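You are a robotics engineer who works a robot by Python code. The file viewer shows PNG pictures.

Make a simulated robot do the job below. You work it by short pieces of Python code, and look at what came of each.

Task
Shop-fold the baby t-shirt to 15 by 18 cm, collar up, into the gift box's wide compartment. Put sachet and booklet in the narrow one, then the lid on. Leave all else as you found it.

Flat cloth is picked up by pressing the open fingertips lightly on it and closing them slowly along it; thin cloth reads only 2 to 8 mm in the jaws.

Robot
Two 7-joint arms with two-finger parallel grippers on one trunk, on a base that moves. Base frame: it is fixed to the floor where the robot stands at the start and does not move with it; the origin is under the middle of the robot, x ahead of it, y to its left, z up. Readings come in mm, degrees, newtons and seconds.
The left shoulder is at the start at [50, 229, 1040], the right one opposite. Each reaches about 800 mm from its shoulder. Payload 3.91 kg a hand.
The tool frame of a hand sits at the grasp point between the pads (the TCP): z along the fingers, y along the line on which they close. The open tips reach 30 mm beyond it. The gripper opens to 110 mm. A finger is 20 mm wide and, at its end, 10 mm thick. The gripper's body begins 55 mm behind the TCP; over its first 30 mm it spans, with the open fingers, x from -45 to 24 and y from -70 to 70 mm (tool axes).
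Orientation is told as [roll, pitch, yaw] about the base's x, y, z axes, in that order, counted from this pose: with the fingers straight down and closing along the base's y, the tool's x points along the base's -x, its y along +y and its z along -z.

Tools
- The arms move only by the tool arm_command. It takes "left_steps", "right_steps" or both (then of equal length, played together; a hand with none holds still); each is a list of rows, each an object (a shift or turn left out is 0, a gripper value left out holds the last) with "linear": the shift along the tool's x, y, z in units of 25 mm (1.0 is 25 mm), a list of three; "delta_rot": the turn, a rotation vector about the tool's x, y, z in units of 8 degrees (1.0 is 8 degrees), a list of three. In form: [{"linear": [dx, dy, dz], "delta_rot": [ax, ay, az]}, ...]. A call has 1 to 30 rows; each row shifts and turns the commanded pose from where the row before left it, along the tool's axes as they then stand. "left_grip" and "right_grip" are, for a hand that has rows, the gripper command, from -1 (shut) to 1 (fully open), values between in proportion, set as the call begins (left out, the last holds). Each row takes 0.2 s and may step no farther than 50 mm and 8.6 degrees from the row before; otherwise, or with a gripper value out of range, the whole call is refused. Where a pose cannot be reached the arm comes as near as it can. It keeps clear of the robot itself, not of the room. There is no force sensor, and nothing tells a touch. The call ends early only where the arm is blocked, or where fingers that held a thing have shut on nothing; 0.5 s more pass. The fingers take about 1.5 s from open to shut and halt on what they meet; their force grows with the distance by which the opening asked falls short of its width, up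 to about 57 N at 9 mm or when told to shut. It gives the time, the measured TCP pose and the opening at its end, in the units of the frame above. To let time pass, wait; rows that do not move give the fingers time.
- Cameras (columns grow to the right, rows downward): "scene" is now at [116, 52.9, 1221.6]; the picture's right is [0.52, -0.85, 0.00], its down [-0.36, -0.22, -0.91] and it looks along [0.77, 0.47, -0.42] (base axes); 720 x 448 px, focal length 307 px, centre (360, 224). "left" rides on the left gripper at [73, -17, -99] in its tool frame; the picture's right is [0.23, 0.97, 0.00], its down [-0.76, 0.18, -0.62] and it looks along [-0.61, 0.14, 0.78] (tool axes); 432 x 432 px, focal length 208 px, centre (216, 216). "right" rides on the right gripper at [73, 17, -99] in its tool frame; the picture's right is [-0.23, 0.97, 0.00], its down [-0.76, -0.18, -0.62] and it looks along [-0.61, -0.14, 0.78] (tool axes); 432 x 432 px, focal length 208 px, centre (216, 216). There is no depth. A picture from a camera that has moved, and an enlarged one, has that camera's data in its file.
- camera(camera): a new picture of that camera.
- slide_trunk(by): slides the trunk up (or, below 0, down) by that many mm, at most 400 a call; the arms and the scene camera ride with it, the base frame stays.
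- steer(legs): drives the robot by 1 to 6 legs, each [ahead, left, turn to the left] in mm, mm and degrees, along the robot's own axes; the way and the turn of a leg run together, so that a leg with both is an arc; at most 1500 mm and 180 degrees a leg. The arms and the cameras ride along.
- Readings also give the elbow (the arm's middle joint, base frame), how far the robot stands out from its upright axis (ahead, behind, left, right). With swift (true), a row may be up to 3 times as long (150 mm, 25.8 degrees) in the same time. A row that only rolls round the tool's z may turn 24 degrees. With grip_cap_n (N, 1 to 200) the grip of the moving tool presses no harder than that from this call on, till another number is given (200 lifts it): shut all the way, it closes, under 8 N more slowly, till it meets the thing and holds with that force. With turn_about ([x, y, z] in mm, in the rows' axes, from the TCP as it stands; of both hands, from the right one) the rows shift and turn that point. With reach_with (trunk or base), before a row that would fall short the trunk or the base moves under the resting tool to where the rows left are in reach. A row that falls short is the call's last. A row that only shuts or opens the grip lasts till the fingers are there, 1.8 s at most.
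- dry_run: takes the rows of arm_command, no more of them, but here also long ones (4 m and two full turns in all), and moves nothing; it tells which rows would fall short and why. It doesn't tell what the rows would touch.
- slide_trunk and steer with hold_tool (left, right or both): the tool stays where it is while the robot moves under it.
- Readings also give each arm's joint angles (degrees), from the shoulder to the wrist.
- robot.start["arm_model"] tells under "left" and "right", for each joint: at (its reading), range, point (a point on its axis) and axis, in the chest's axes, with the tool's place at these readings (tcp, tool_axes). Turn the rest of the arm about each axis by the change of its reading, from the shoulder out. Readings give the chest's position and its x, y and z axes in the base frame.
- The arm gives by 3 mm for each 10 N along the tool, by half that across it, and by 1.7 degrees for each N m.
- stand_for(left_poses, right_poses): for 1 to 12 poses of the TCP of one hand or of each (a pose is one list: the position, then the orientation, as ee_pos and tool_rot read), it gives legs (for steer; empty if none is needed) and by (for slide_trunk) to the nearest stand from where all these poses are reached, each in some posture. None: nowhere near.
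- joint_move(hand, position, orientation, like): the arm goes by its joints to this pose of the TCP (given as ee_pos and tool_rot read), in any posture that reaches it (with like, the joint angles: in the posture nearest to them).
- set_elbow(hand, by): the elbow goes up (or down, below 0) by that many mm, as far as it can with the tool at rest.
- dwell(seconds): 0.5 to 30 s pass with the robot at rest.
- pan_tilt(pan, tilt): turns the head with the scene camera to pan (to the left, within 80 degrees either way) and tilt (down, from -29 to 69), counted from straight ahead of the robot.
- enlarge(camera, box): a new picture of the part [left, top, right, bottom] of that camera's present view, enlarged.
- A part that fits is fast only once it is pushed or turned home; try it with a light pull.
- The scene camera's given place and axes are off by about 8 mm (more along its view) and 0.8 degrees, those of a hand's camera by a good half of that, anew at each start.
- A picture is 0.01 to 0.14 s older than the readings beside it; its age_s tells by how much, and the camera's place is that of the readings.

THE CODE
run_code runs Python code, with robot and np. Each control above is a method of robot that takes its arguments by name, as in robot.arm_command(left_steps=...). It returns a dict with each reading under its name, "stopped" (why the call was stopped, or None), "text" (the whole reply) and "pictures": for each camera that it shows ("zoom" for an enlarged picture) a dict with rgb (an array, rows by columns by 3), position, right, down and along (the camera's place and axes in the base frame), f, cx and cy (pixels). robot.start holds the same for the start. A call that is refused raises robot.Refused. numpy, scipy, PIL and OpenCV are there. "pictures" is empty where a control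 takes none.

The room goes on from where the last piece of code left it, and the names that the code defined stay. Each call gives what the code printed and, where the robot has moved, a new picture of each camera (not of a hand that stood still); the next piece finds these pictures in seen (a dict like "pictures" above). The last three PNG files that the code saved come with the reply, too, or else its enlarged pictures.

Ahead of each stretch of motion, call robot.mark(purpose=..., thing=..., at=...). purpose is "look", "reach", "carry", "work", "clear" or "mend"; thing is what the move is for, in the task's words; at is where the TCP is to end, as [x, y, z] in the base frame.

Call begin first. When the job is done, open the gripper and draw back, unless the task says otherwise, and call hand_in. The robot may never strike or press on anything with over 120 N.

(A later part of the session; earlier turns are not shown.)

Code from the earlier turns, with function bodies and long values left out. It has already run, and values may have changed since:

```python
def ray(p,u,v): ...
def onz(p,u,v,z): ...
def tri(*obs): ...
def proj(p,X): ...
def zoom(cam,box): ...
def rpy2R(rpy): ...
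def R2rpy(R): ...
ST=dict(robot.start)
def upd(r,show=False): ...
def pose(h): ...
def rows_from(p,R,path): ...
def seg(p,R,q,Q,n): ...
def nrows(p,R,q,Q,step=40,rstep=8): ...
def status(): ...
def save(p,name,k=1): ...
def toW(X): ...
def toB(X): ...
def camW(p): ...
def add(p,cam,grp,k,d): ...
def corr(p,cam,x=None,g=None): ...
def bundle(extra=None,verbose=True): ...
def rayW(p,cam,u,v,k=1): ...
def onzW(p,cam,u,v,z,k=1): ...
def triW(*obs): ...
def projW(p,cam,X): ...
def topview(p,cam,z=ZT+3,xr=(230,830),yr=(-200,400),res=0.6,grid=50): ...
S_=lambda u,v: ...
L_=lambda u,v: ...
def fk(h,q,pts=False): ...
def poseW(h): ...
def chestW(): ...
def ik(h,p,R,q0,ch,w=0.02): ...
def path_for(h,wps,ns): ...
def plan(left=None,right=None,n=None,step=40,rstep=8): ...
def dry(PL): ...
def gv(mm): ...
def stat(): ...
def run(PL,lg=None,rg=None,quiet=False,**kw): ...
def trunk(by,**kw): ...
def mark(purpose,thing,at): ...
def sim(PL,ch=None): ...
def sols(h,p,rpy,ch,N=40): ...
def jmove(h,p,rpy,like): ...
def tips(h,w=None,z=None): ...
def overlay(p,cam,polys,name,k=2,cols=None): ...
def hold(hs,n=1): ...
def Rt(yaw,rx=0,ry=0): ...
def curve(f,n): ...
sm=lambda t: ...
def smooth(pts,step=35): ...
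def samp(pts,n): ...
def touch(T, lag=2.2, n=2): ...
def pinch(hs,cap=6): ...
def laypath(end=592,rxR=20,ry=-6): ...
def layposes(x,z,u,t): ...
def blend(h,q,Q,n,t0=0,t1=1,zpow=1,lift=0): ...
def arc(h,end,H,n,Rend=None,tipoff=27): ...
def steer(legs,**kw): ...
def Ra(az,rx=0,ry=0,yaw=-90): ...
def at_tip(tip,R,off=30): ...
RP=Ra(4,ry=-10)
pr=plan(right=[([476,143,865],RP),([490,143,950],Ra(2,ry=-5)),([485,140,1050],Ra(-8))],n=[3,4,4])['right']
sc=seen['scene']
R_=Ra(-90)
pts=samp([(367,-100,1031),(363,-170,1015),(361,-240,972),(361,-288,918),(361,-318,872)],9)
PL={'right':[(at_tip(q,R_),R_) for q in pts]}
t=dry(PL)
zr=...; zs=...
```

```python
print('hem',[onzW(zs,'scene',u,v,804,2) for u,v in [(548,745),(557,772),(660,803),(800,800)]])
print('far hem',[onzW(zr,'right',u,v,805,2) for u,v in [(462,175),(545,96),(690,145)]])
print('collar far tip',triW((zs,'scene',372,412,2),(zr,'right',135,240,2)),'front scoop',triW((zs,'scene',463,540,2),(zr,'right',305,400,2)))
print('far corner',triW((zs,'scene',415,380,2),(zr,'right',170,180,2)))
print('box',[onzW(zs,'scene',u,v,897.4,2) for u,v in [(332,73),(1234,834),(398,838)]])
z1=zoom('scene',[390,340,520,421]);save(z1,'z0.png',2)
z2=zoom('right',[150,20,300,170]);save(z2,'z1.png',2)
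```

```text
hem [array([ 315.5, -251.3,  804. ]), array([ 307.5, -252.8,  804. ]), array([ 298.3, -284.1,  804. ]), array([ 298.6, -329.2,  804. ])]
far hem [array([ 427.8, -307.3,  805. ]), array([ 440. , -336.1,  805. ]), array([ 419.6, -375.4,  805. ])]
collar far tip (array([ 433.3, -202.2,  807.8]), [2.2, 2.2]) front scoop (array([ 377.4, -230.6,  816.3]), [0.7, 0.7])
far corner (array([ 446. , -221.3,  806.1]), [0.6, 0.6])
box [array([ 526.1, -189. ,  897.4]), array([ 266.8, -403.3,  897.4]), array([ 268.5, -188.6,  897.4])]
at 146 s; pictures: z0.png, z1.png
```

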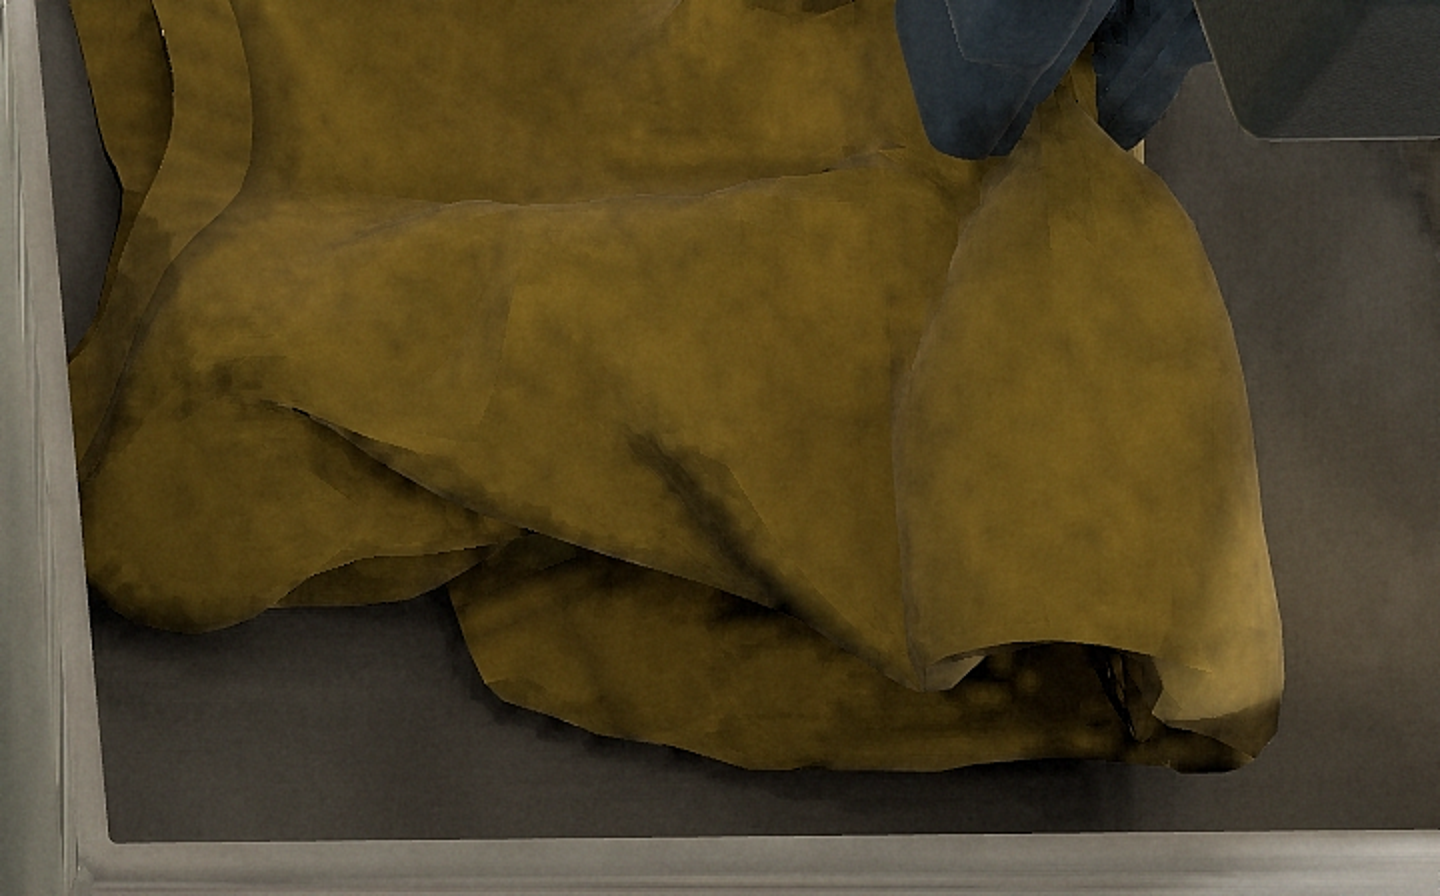

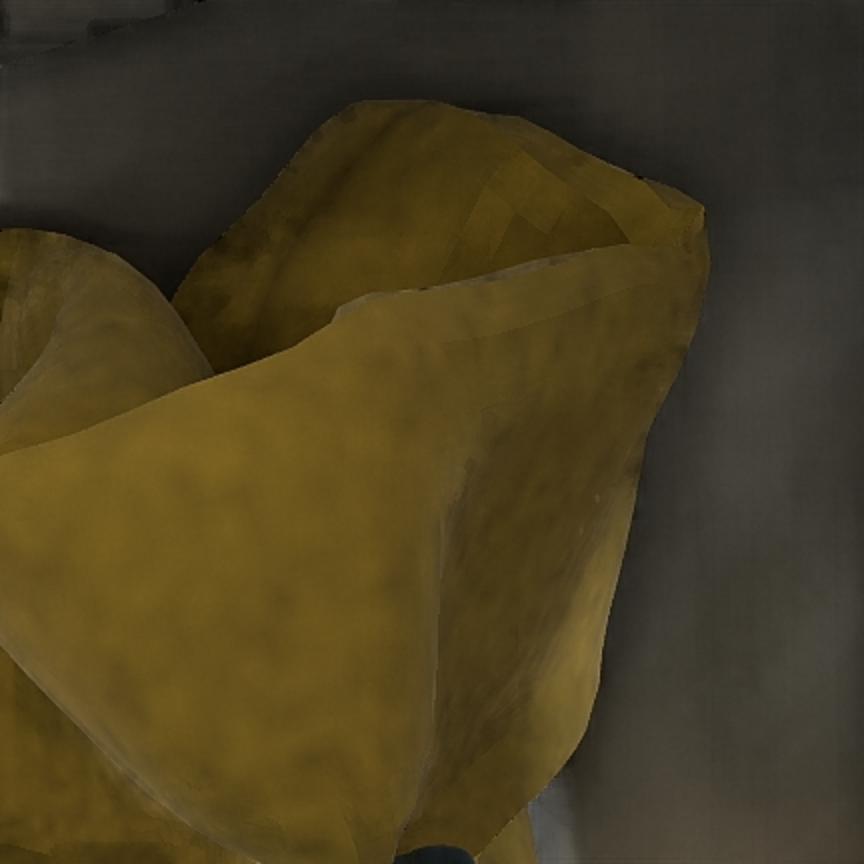

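```python
R_=Ra(-90)
up=samp([(361,-318,872),(360,-295,940),(358,-270,1040),(358,-225,1082),(358,-150,1082),(358,-112,1055),(358,-112,1020)],12)
PL={'right':[(at_tip(q,R_),R_) for q in up]}
t=dry(PL);print(t)
if 'every row' in t:
    mark('mend','baby t-shirt',[358,-112,1050]);run(PL)
    zs=zoom('scene',[250,230,500,420]);save(zs,'z0.png',2)
    zr=zoom('right',[60,0,340,280]);save(zr,'z1.png',2)
```

```text
every row is in reach
left pos [615.   99.2 950.6] rpy [  0.2  -0.1 -18.7] err [-0.1 -0.1 -0.2] w 22.3 elb [ 362.   245.  1214.1] j [103.5, 34.2, -117.5, 73.1, 106.7, -74.7, 15.1]
right pos [ 358.3 -112.4 1049.9] rpy [   0.     0.  -179.9] err [ 0.3 -0.4 -0.1] w 4.8 elb [ 399.5 -410.5 1242.9] j [105.4, 10.6, -88.5, 112.1, -74.3, 88.3, 101.4]
chest [  51.9 -144.5 1160.4] t 149.0
at 150 s; pictures: scene, right, z0.png, z1.png
```

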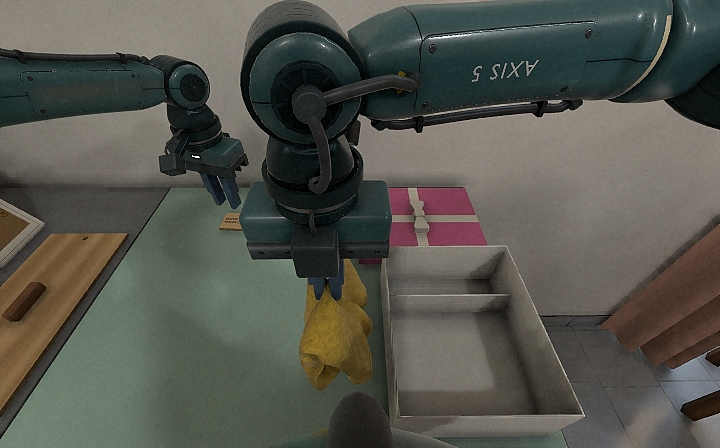

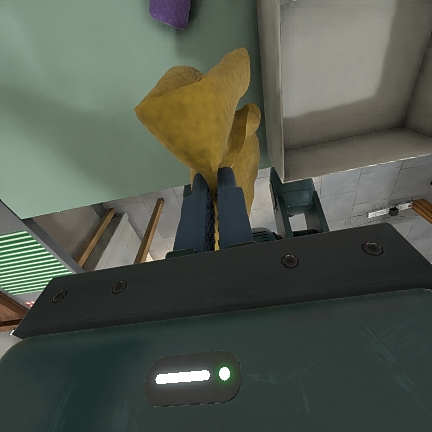

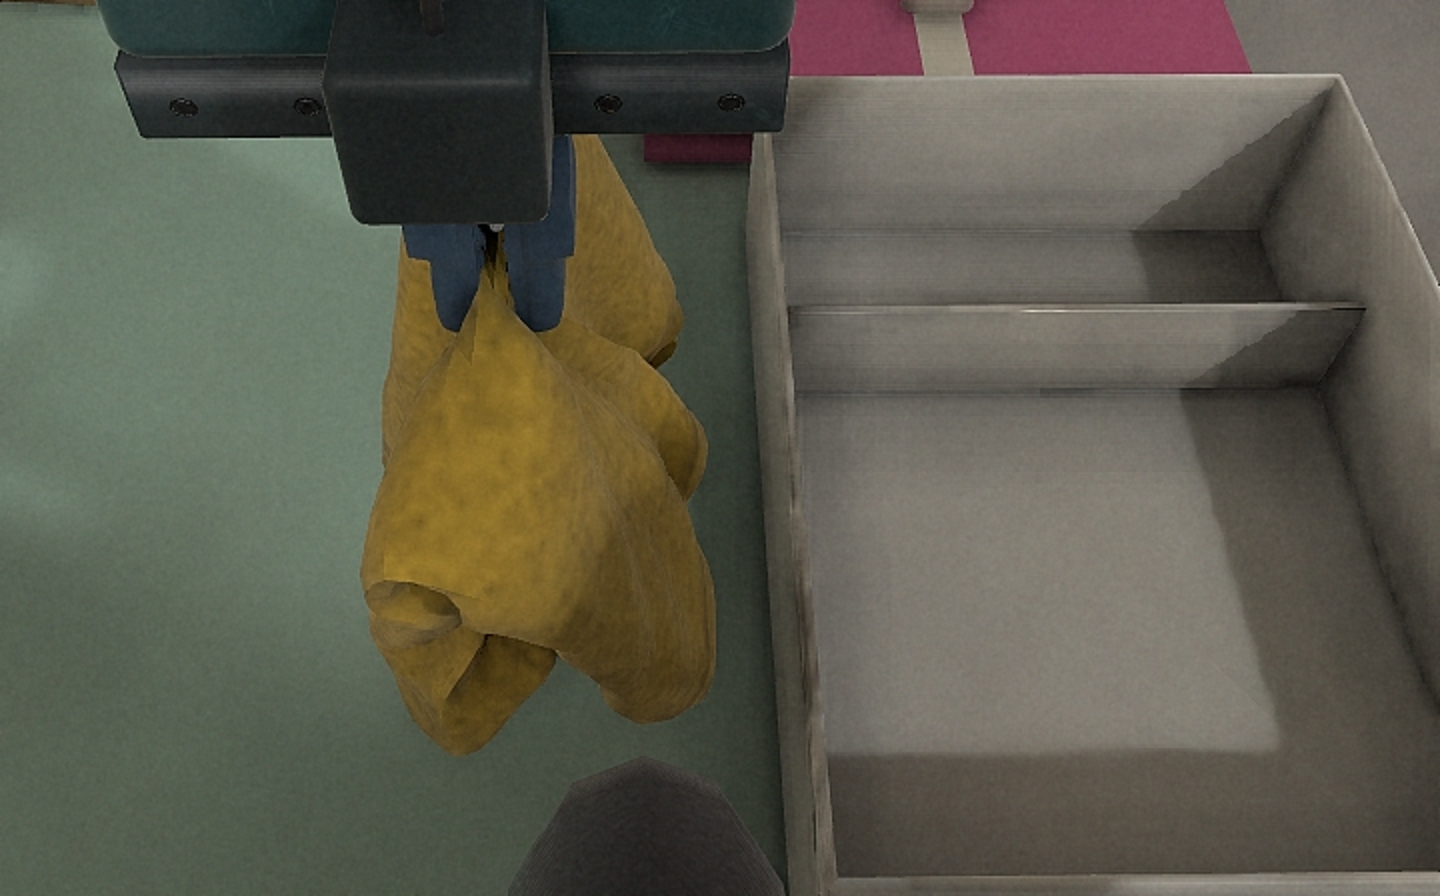

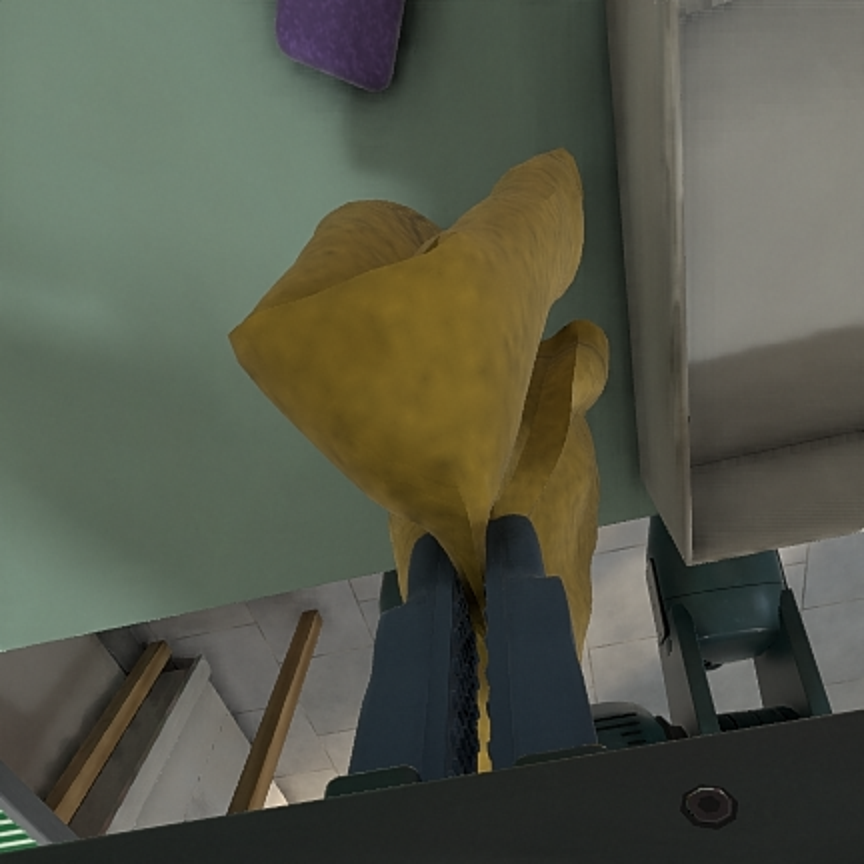

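```python
pts=samp([(358,-112,1020),(358,-160,985),(358,-205,940),(358,-240,903),(358,-266,864),(358,-283,832)],11)+samp([(358,-283,832),(358,-300,823),(358,-352,821)],4)
PL={'right':[(at_tip(q,R_),R_) for q in pts]}
t=dry(PL);print(t)
if 'every row' in t:
    mark('carry','baby t-shirt',[358,-352,851]);run(PL)
    zs=zoom('scene',[370,270,590,425]);save(zs,'z0.png',2)
    zr=zoom('right',[0,0,340,300]);save(zr,'z1.png',2)
```

```text
every row is in reach
left pos [615.1  99.4 950.6] rpy [  0.2  -0.1 -18.7] err [ 0.   0.1 -0.2] w 22.3 elb [ 362.   245.  1214.1] j [103.5, 34.2, -117.5, 73.1, 106.7, -74.7, 15.1]
right pos [ 357.9 -352.6  851.6] rpy [   0.     0.  -179.7] err [-0.1 -0.6  0.6] w 4.8 elb [ 284.9 -624.9 1147. ] j [88.5, 57.4, -116.2, 132.4, -109.9, 70.7, 78.5]
chest [  51.9 -144.4 1160.4] t 155.3
at 156 s; pictures: scene, right, z0.png, z1.png
```

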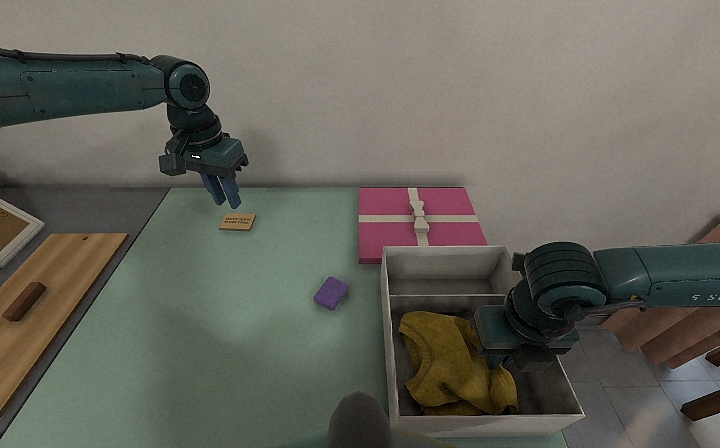

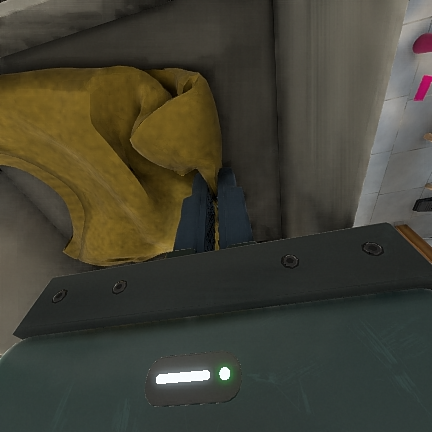

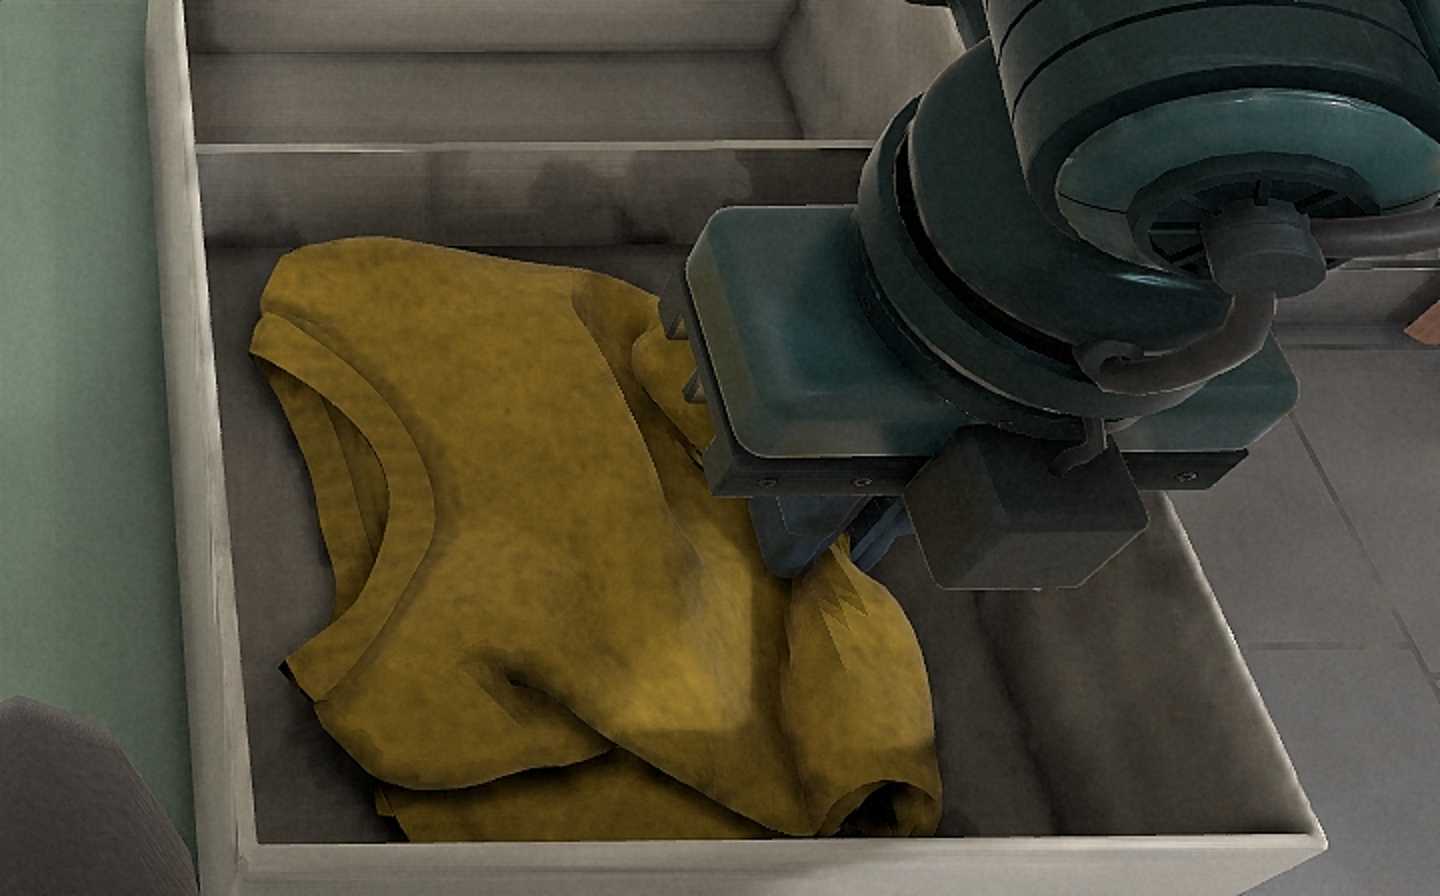

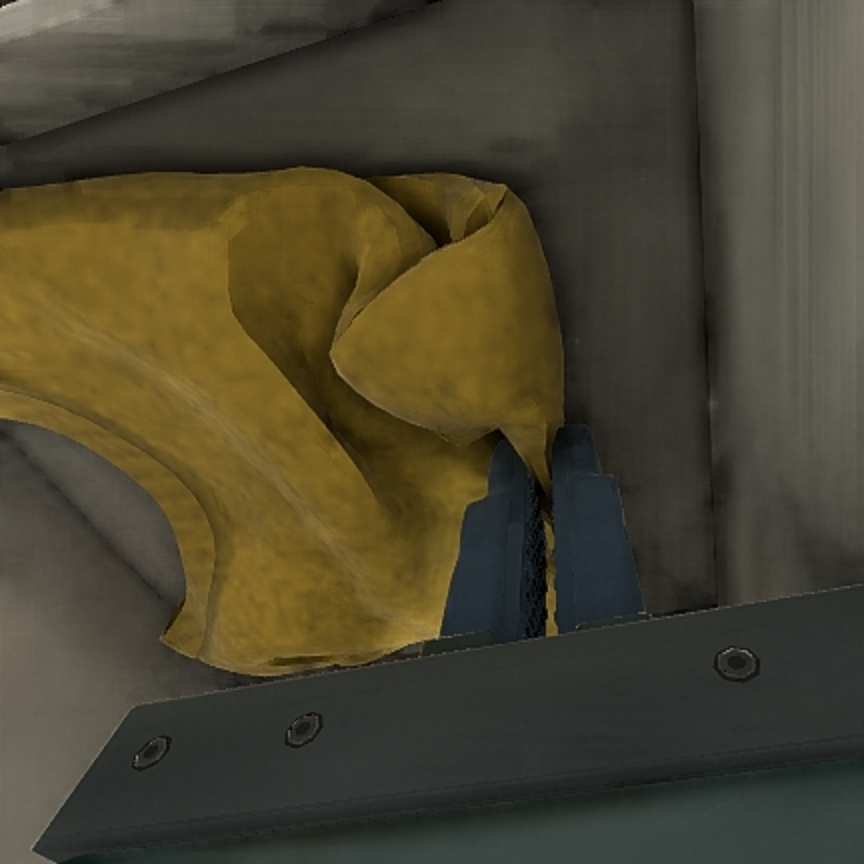

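```python
mark('clear','baby t-shirt',[358,-368,965])
run(hold(['right'],1),rg=18,quiet=True)
pts=[(358,-359,823),(358,-366,828),(358,-369,840),(358,-369,865),(358,-362,900),(365,-350,935)]
PL={'right':[(at_tip(q,R_),R_) for q in pts]}
t=dry(PL);print(t)
if 'every row' in t:
    run(PL)
    zs=zoom('scene',[370,270,590,425]);save(zs,'z0.png',2)
    zr=zoom('right',[0,0,340,300]);save(zr,'z1.png',2)
```

```text
every row is in reach
left pos [615.   99.1 950.6] rpy [  0.2  -0.1 -18.7] err [-0.1 -0.2 -0.2] w 22.3 elb [ 362.2  244.8 1213. ] j [103.5, 34.2, -117.4, 73.1, 106.7, -74.8, 15.1]
right pos [ 365.2 -350.7  965.4] rpy [   0.     0.1 -179.8] err [ 0.2 -0.7  0.4] w 17.8 elb [ 269.8 -632.6 1195. ] j [103.9, 60.3, -106.2, 136.4, -88.3, 82.2, 75.0]
chest [  51.8 -144.8 1159.7] t 157.9
at 158 s; pictures: scene, right, z0.png, z1.png
```

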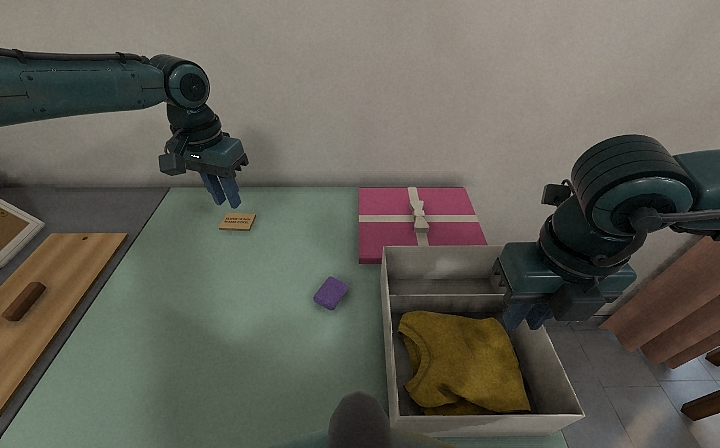

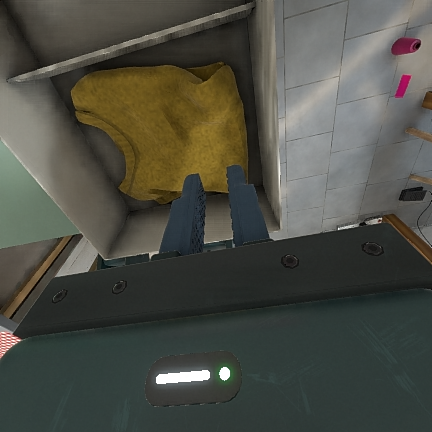

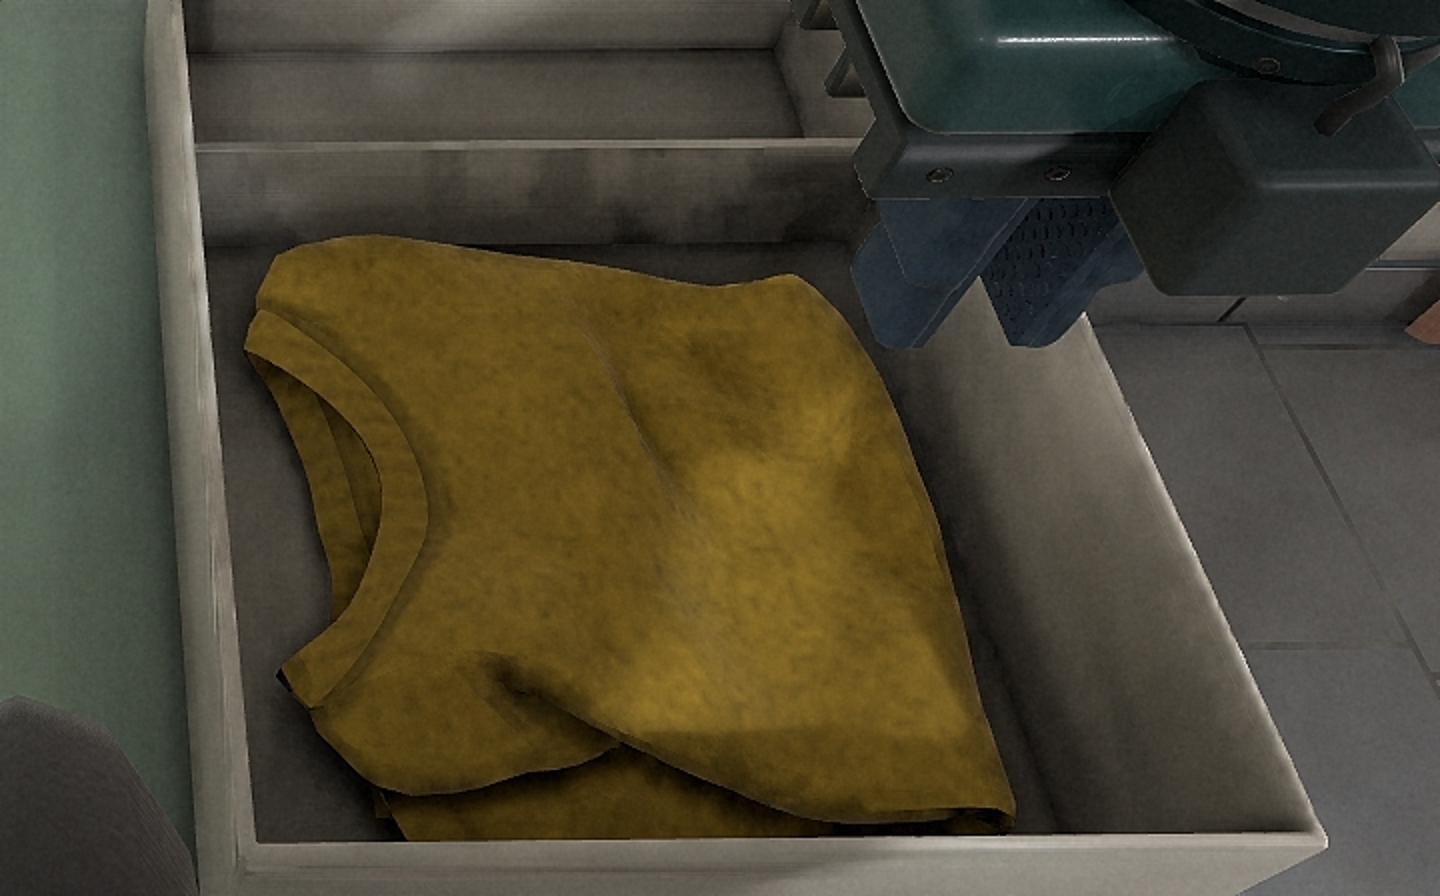

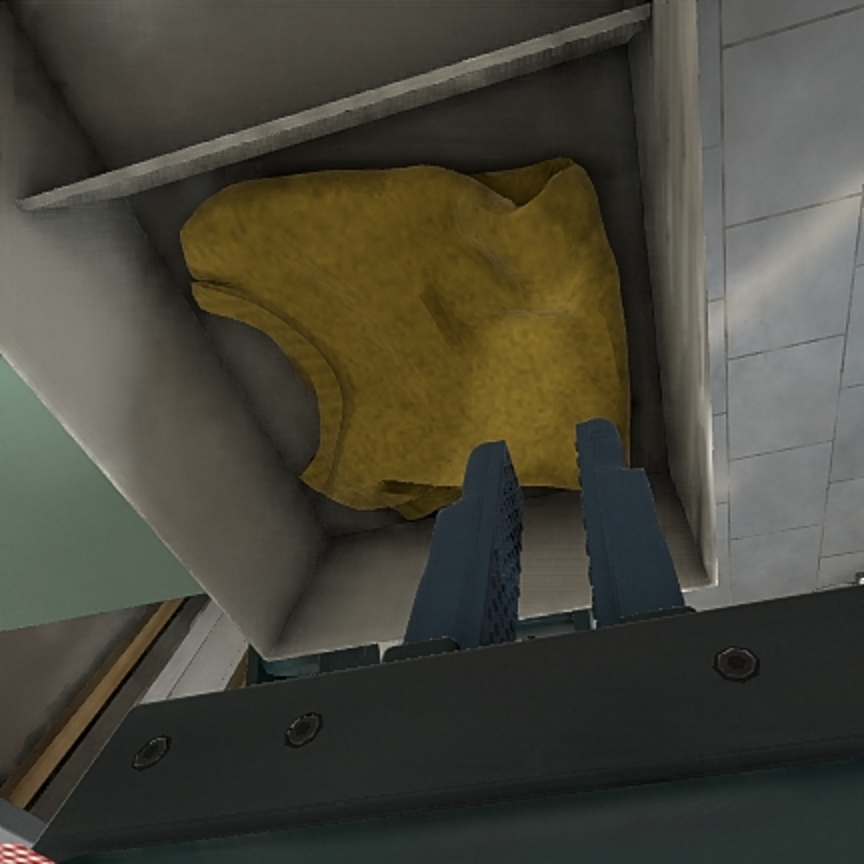

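```python
S_=lambda u,v:(zs,'scene',u,v,2);R__=lambda u,v:(zr,'right',u,v,2)
for n,a_,b_ in [('far collar tip',(245,347),(193,290)),('near collar tip',(278,675),(301,476)),('far shoulder',(275,256),(180,233)),('far fold corner',(797,276),(577,165)),('scoop',(428,510),(343,395)),('tuck',(490,660),(385,485))]:
    print(n,triW(S_(*a_),R__(*b_)))
topview(zs,'scene',z=812,xr=(255,470),yr=(-415,-175),res=0.28,grid=25).save('z0.png')
zr2=zoom('right',[60,50,270,220])
topview(zr,'right',z=812,xr=(255,470),yr=(-415,-175),res=0.28,grid=25).save('z1.png')
z3=zoom('right',[110,150,230,215]);save(z3,'z2.png',2)
```

```text
far collar tip (array([ 415.1, -208.5,  815.8]), [3.3, 3.3])
near collar tip (array([ 324.2, -208.3,  821. ]), [1.1, 1.1])
far shoulder (array([ 436.9, -220.2,  824.2]), [1.0, 1.0])
far fold corner (array([ 425.6, -373.8,  825.5]), [2.8, 2.8])
scoop (array([ 362.1, -252.3,  825.4]), [0.5, 0.5])
tuck (array([ 320. , -258. ,  840.7]), [0.1, 0.1])
at 158 s; pictures: z0.png, z1.png, z2.png
```

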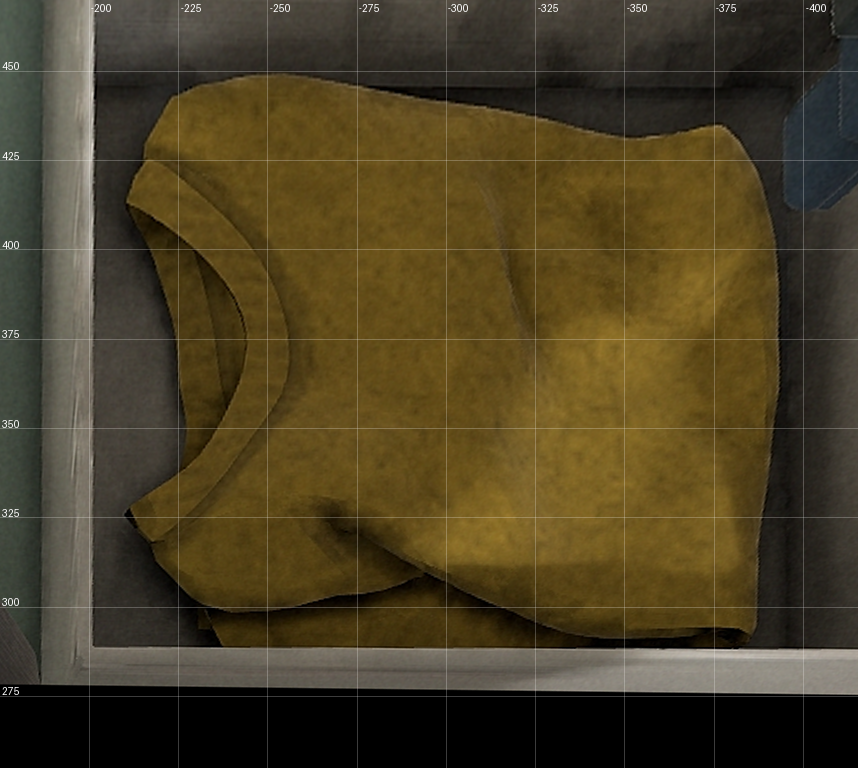

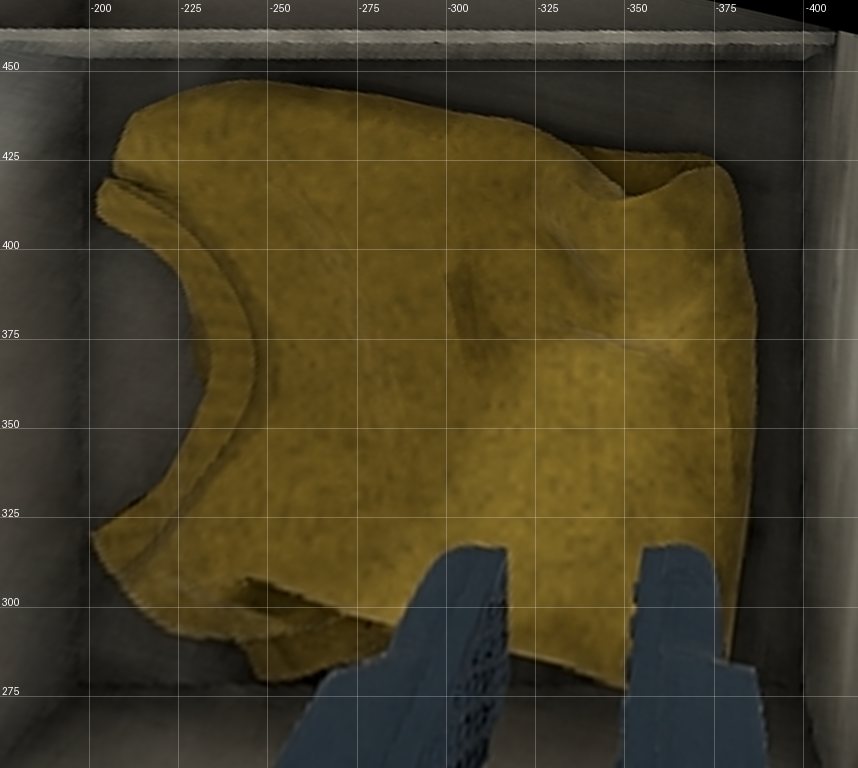

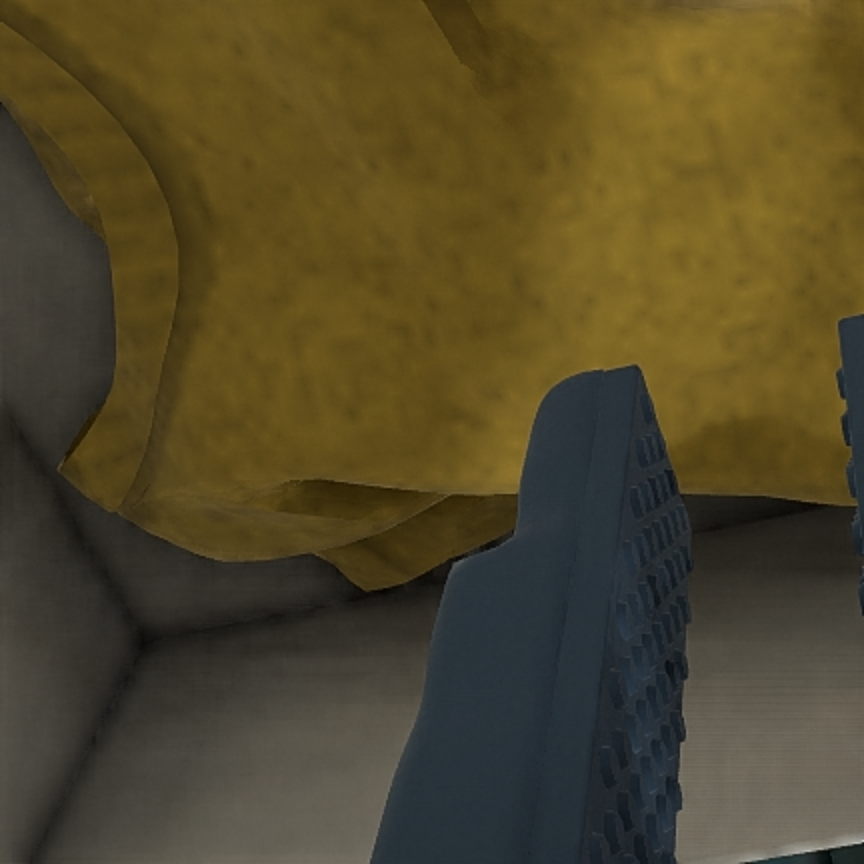

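```python
print(triW(S_(313,708),(z3,'right',120,512,2)),triW(S_(400,792),(z3,'right',225,560,2)),triW(S_(620,745),(z3,'right',450,493,2)),onzW(z3,'right',368,590,803,2))
RC=Rt(-90,rx=8,ry=8)
print(RC[:,2])
PL=plan(right=[(at_tip([335,-232,925],RC),Rt(-100,rx=6,ry=6)),(at_tip([323,-216,850],RC),RC)],n=[10,3])
t=dry(PL);print(t)
if 'every row' in t:
    mark('mend','baby t-shirt',at_tip([322,-216,811],RC));run(PL,rg=40)
    zs=zoom('scene',[360,290,540,425]);overlay(zs,'scene',tips('right')+tips('right',z=815),'z0.png',cols=['red']*2+['cyan']*2)
    zr=zoom('right',[80,40,340,300]);overlay(zr,'right',tips('right')+tips('right',z=815),'z1.png',cols=['red']*2+['cyan']*2)
```

```text
(array([ 315.1, -216. ,  824.6]), [0.5, 0.5]) (array([ 298.5, -232.4,  824.4]), [3.3, 3.3]) (array([ 306.4, -283.8,  832.1]), [4.5, 4.5]) [ 274.4 -244.1  803. ]
[-0.1  0.1 -1. ]
every row is in reach
left pos [615.   99.1 950.9] rpy [  0.2  -0.2 -18.7] err [-0.1 -0.2  0.1] w 22.3 elb [ 361.9  245.  1214.1] j [103.5, 34.2, -117.5, 73.1, 106.7, -74.7, 15.1]
right pos [ 327.3 -220.   879.3] rpy [ -8.1   7.9 -91.2] err [ 0.2  0.1 -0.1] w 39.8 elb [ 365.5 -537.1 1140. ] j [86.8, 35.5, -107.8, 129.3, -97.2, 68.0, 4.4]
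chest [  51.6 -144.9 1160.6] t 161.1
at 161 s; pictures: scene, right, z0.png, z1.png
```

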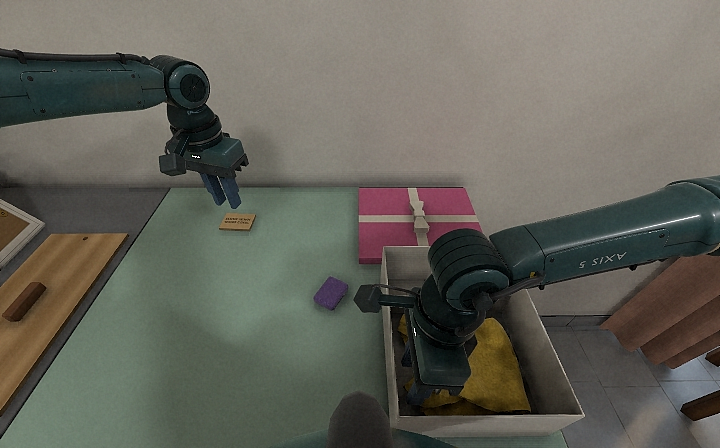

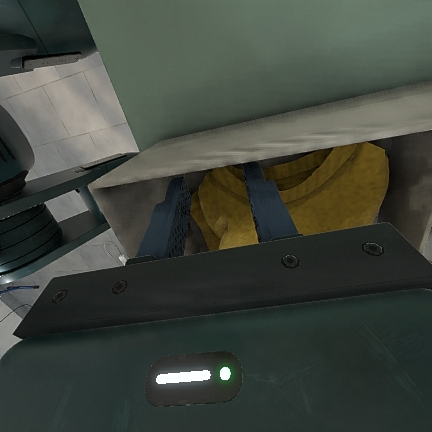

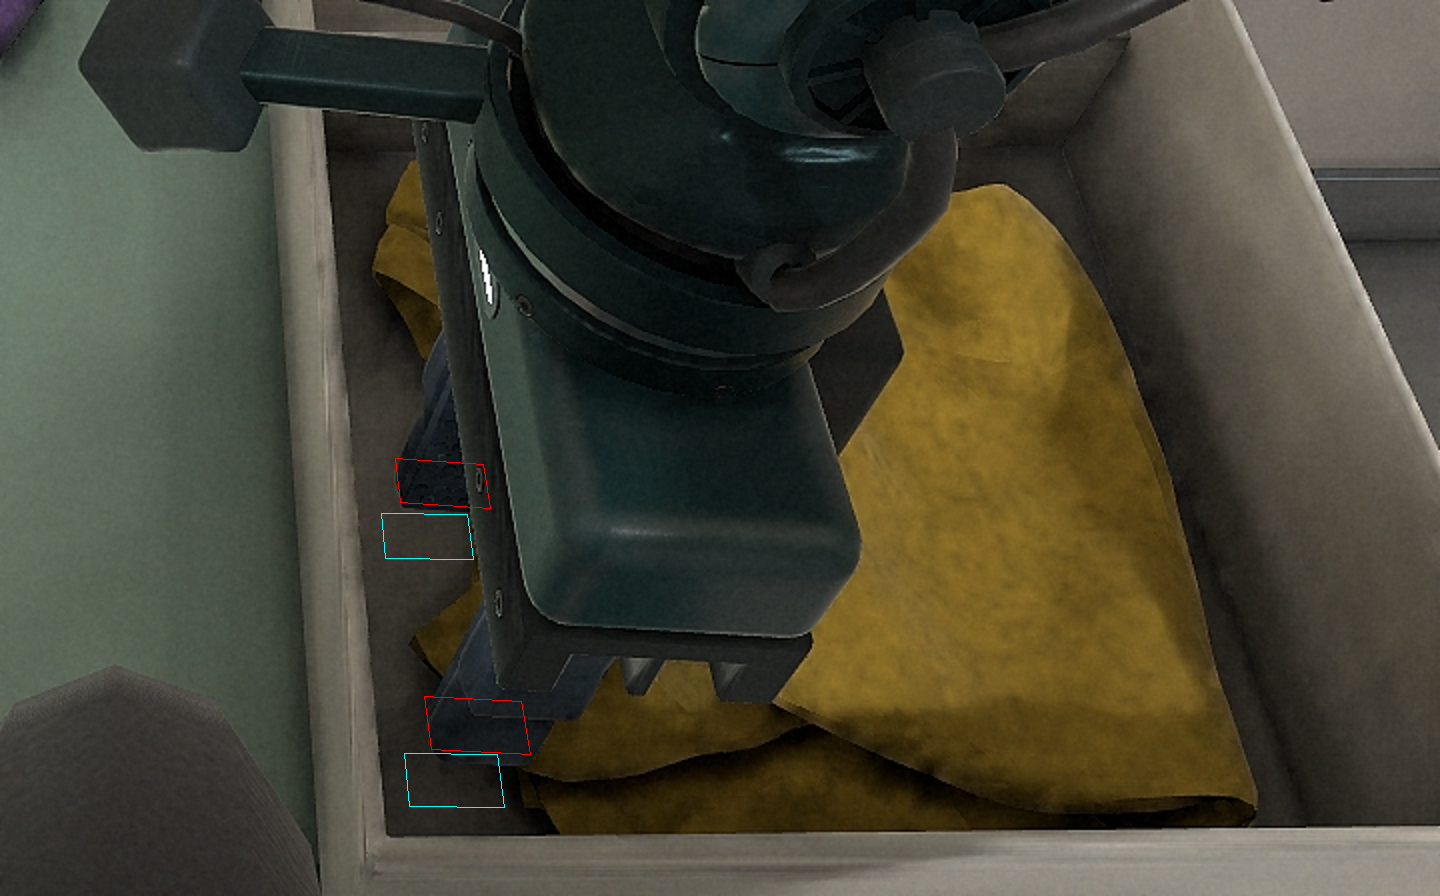

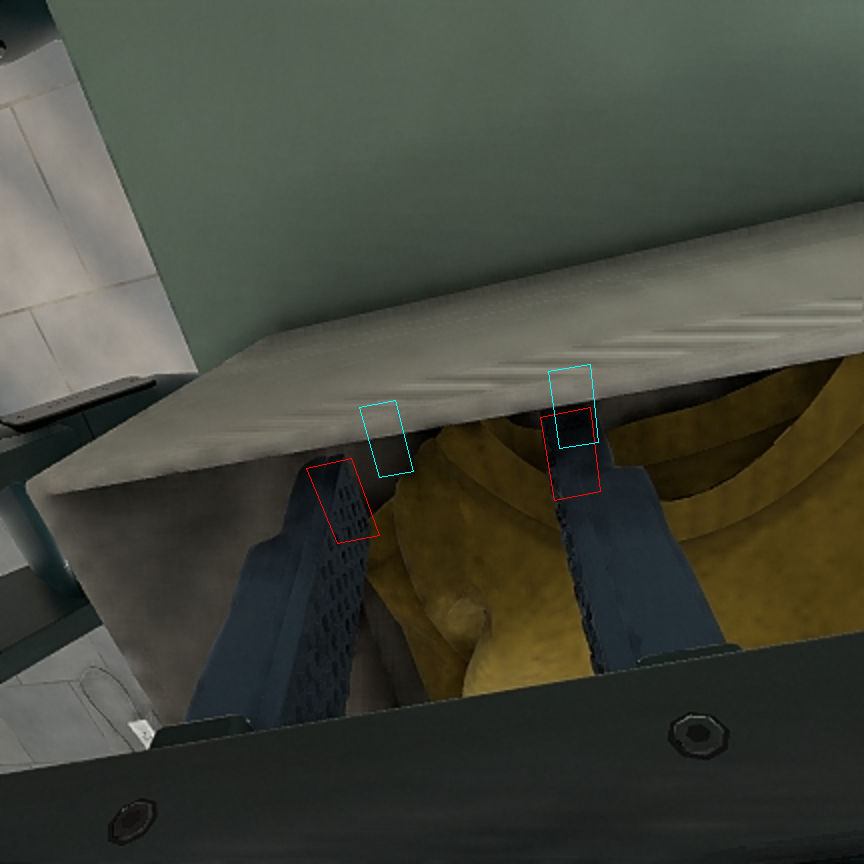

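```python
run(plan(right=[(at_tip([324,-217,813],RC),RC)],n=[3]),quiet=True)
run(hold(['right'],1),rg=0,grip_cap_n=25)
if ST['right_width']>1.2:
    pts=[(322,-215,826),(316,-213,838),(307,-213,838),(301,-214,829),(300,-214,819)]
    run({'right':[(at_tip(q,RC),RC) for q in pts]})
zs=zoom('scene',[360,290,540,425]);save(zs,'z0.png',2)
zr=zoom('right',[120,60,432,300]);save(zr,'z1.png',2)
```

```text
left pos [615.1  99.2 950.7] rpy [  0.2  -0.1 -18.7] err [-0.  -0.1 -0.1] w 22.3 elb [ 361.9  245.  1214.1] j [103.5, 34.2, -117.5, 73.1, 106.7, -74.7, 15.1]
right pos [ 328.3 -221.8  842.3] rpy [ -8.    7.9 -91.2] err [ 0.2 -0.6 -0.1] w 2.6 elb [ 365.3 -534.1 1121. ] j [83.1, 34.7, -111.6, 126.5, -102.7, 64.7, 4.0]
chest [  51.6 -144.8 1160.5] t 164.4
left pos [615.1  99.2 950.7] rpy [  0.2  -0.1 -18.7] err [-0.  -0.1 -0.1] w 22.3 elb [ 361.9  245.  1214.1] j [103.5, 34.2, -117.5, 73.1, 106.7, -74.7, 15.1]
right pos [ 304.2 -218.5  848.7] rpy [ -8.    7.9 -91.2] err [ 0.  -0.3  0.3] w 3.1 elb [ 366.2 -531.2 1119. ] j [82.6, 34.2, -111.4, 130.9, -105.2, 66.0, 9.3]
chest [  51.6 -144.8 1160.5] t 165.9
at 166 s; pictures: scene, right, z0.png, z1.png
```

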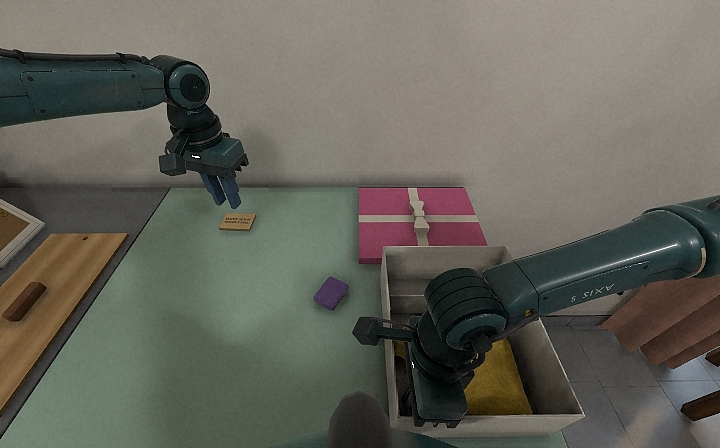

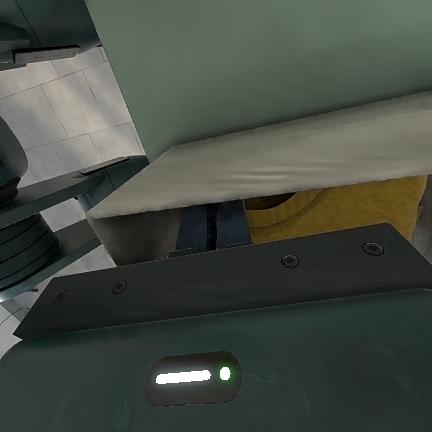

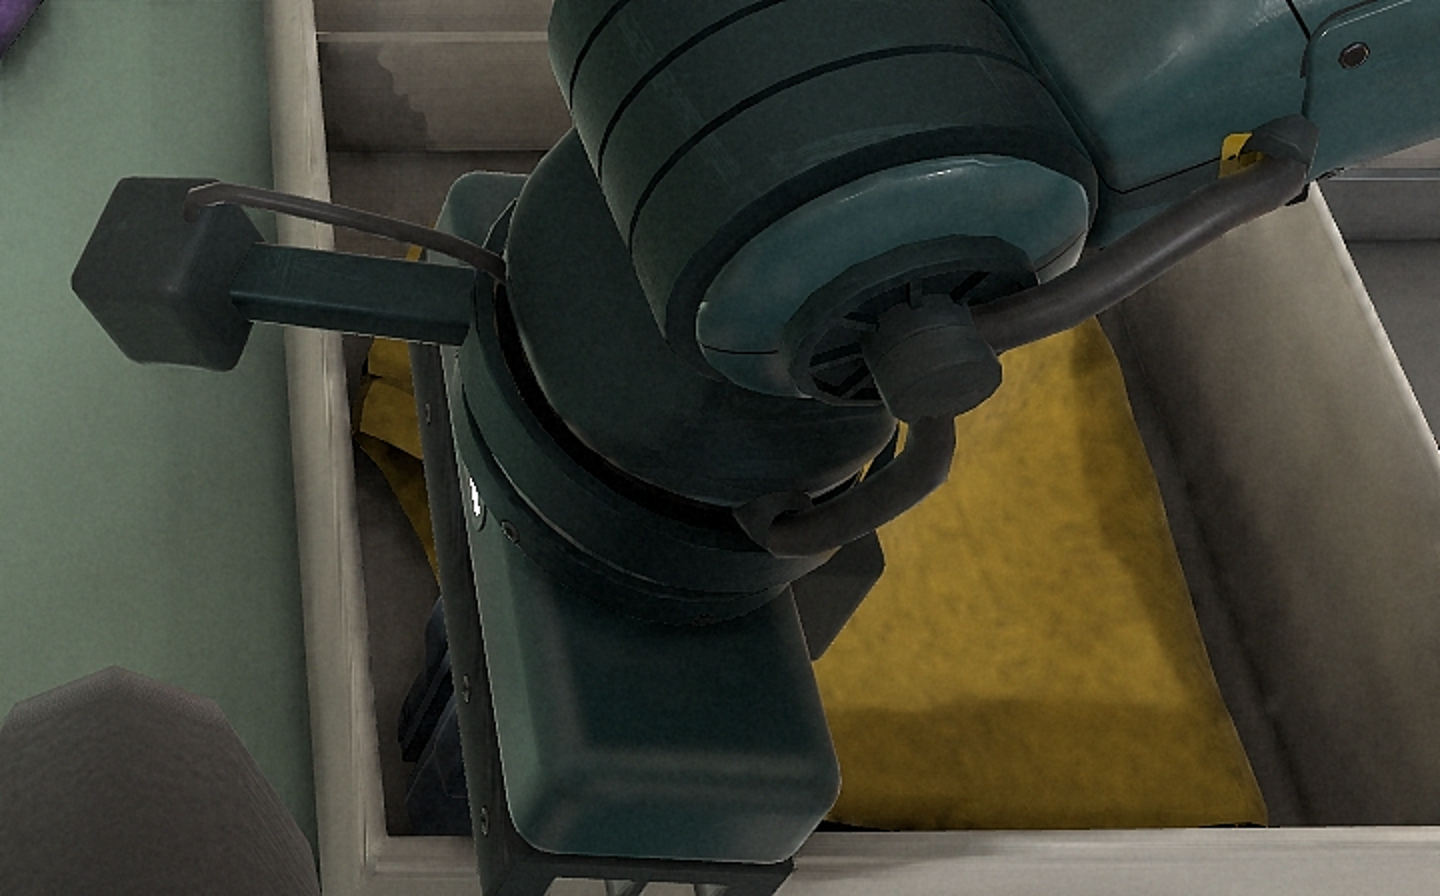

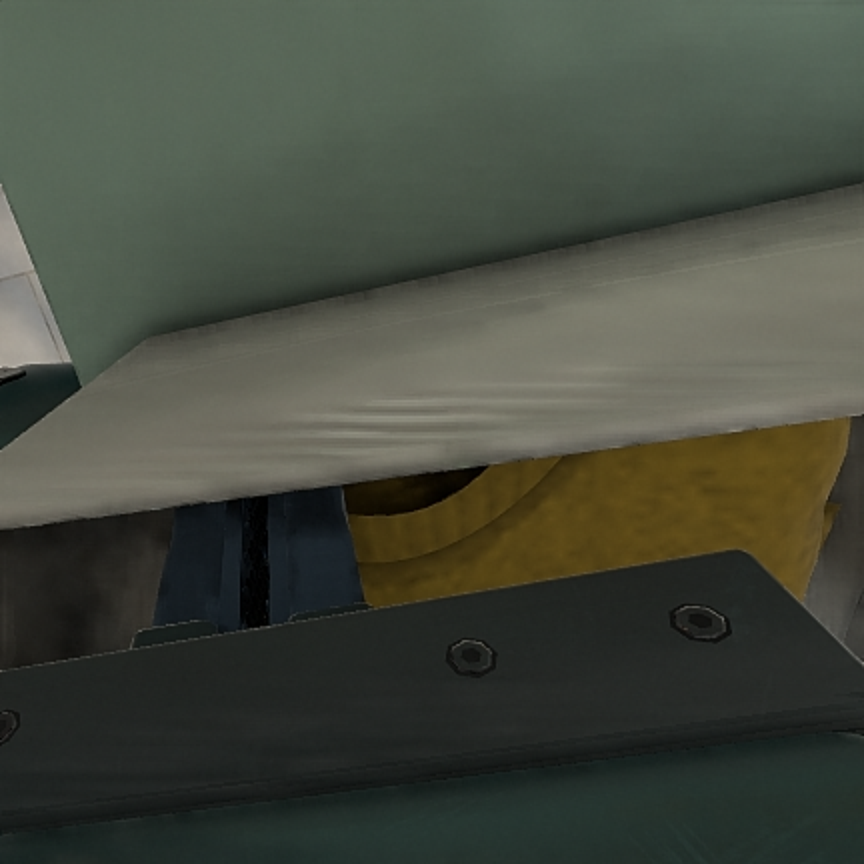

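```python
mark('clear','baby t-shirt',[400,-160,975])
run(hold(['right'],1),rg=18,quiet=True)
PL=plan(right=[(at_tip([303,-214,850],RC),RC),(at_tip([318,-212,925],RC),Rt(-96,rx=5,ry=5)),([420,-150,975],Rt(-114))],n=[2,2,3])
t=dry(PL);print(t)
if 'every row' in t:
    run(PL)
    zs=zoom('scene',[370,270,590,425]);save(zs,'z0.png',2)
    zr=zoom('right',[0,100,330,300]);save(zr,'z1.png',2)
    topview(zs,'scene',z=820,xr=(255,470),yr=(-415,-175),res=0.28,grid=25).save('z2.png')
```

```text
every row is in reach
left pos [615.   99.2 950.8] rpy [  0.2  -0.2 -18.7] err [-0.1 -0.1  0. ] w 22.3 elb [ 361.9  244.7 1213.1] j [103.5, 34.2, -117.5, 73.1, 106.7, -74.8, 15.1]
right pos [ 419.7 -150.2  975.8] rpy [  -0.3   -0.4 -114.1] err [-0.3 -0.2  0.8] w 18.0 elb [ 399.6 -446.3 1208.9] j [99.9, 17.3, -99.1, 108.3, -82.5, 81.5, 23.9]
chest [  51.6 -144.6 1160.1] t 168.5
at 168 s; pictures: scene, right, z0.png, z1.png, z2.png
```

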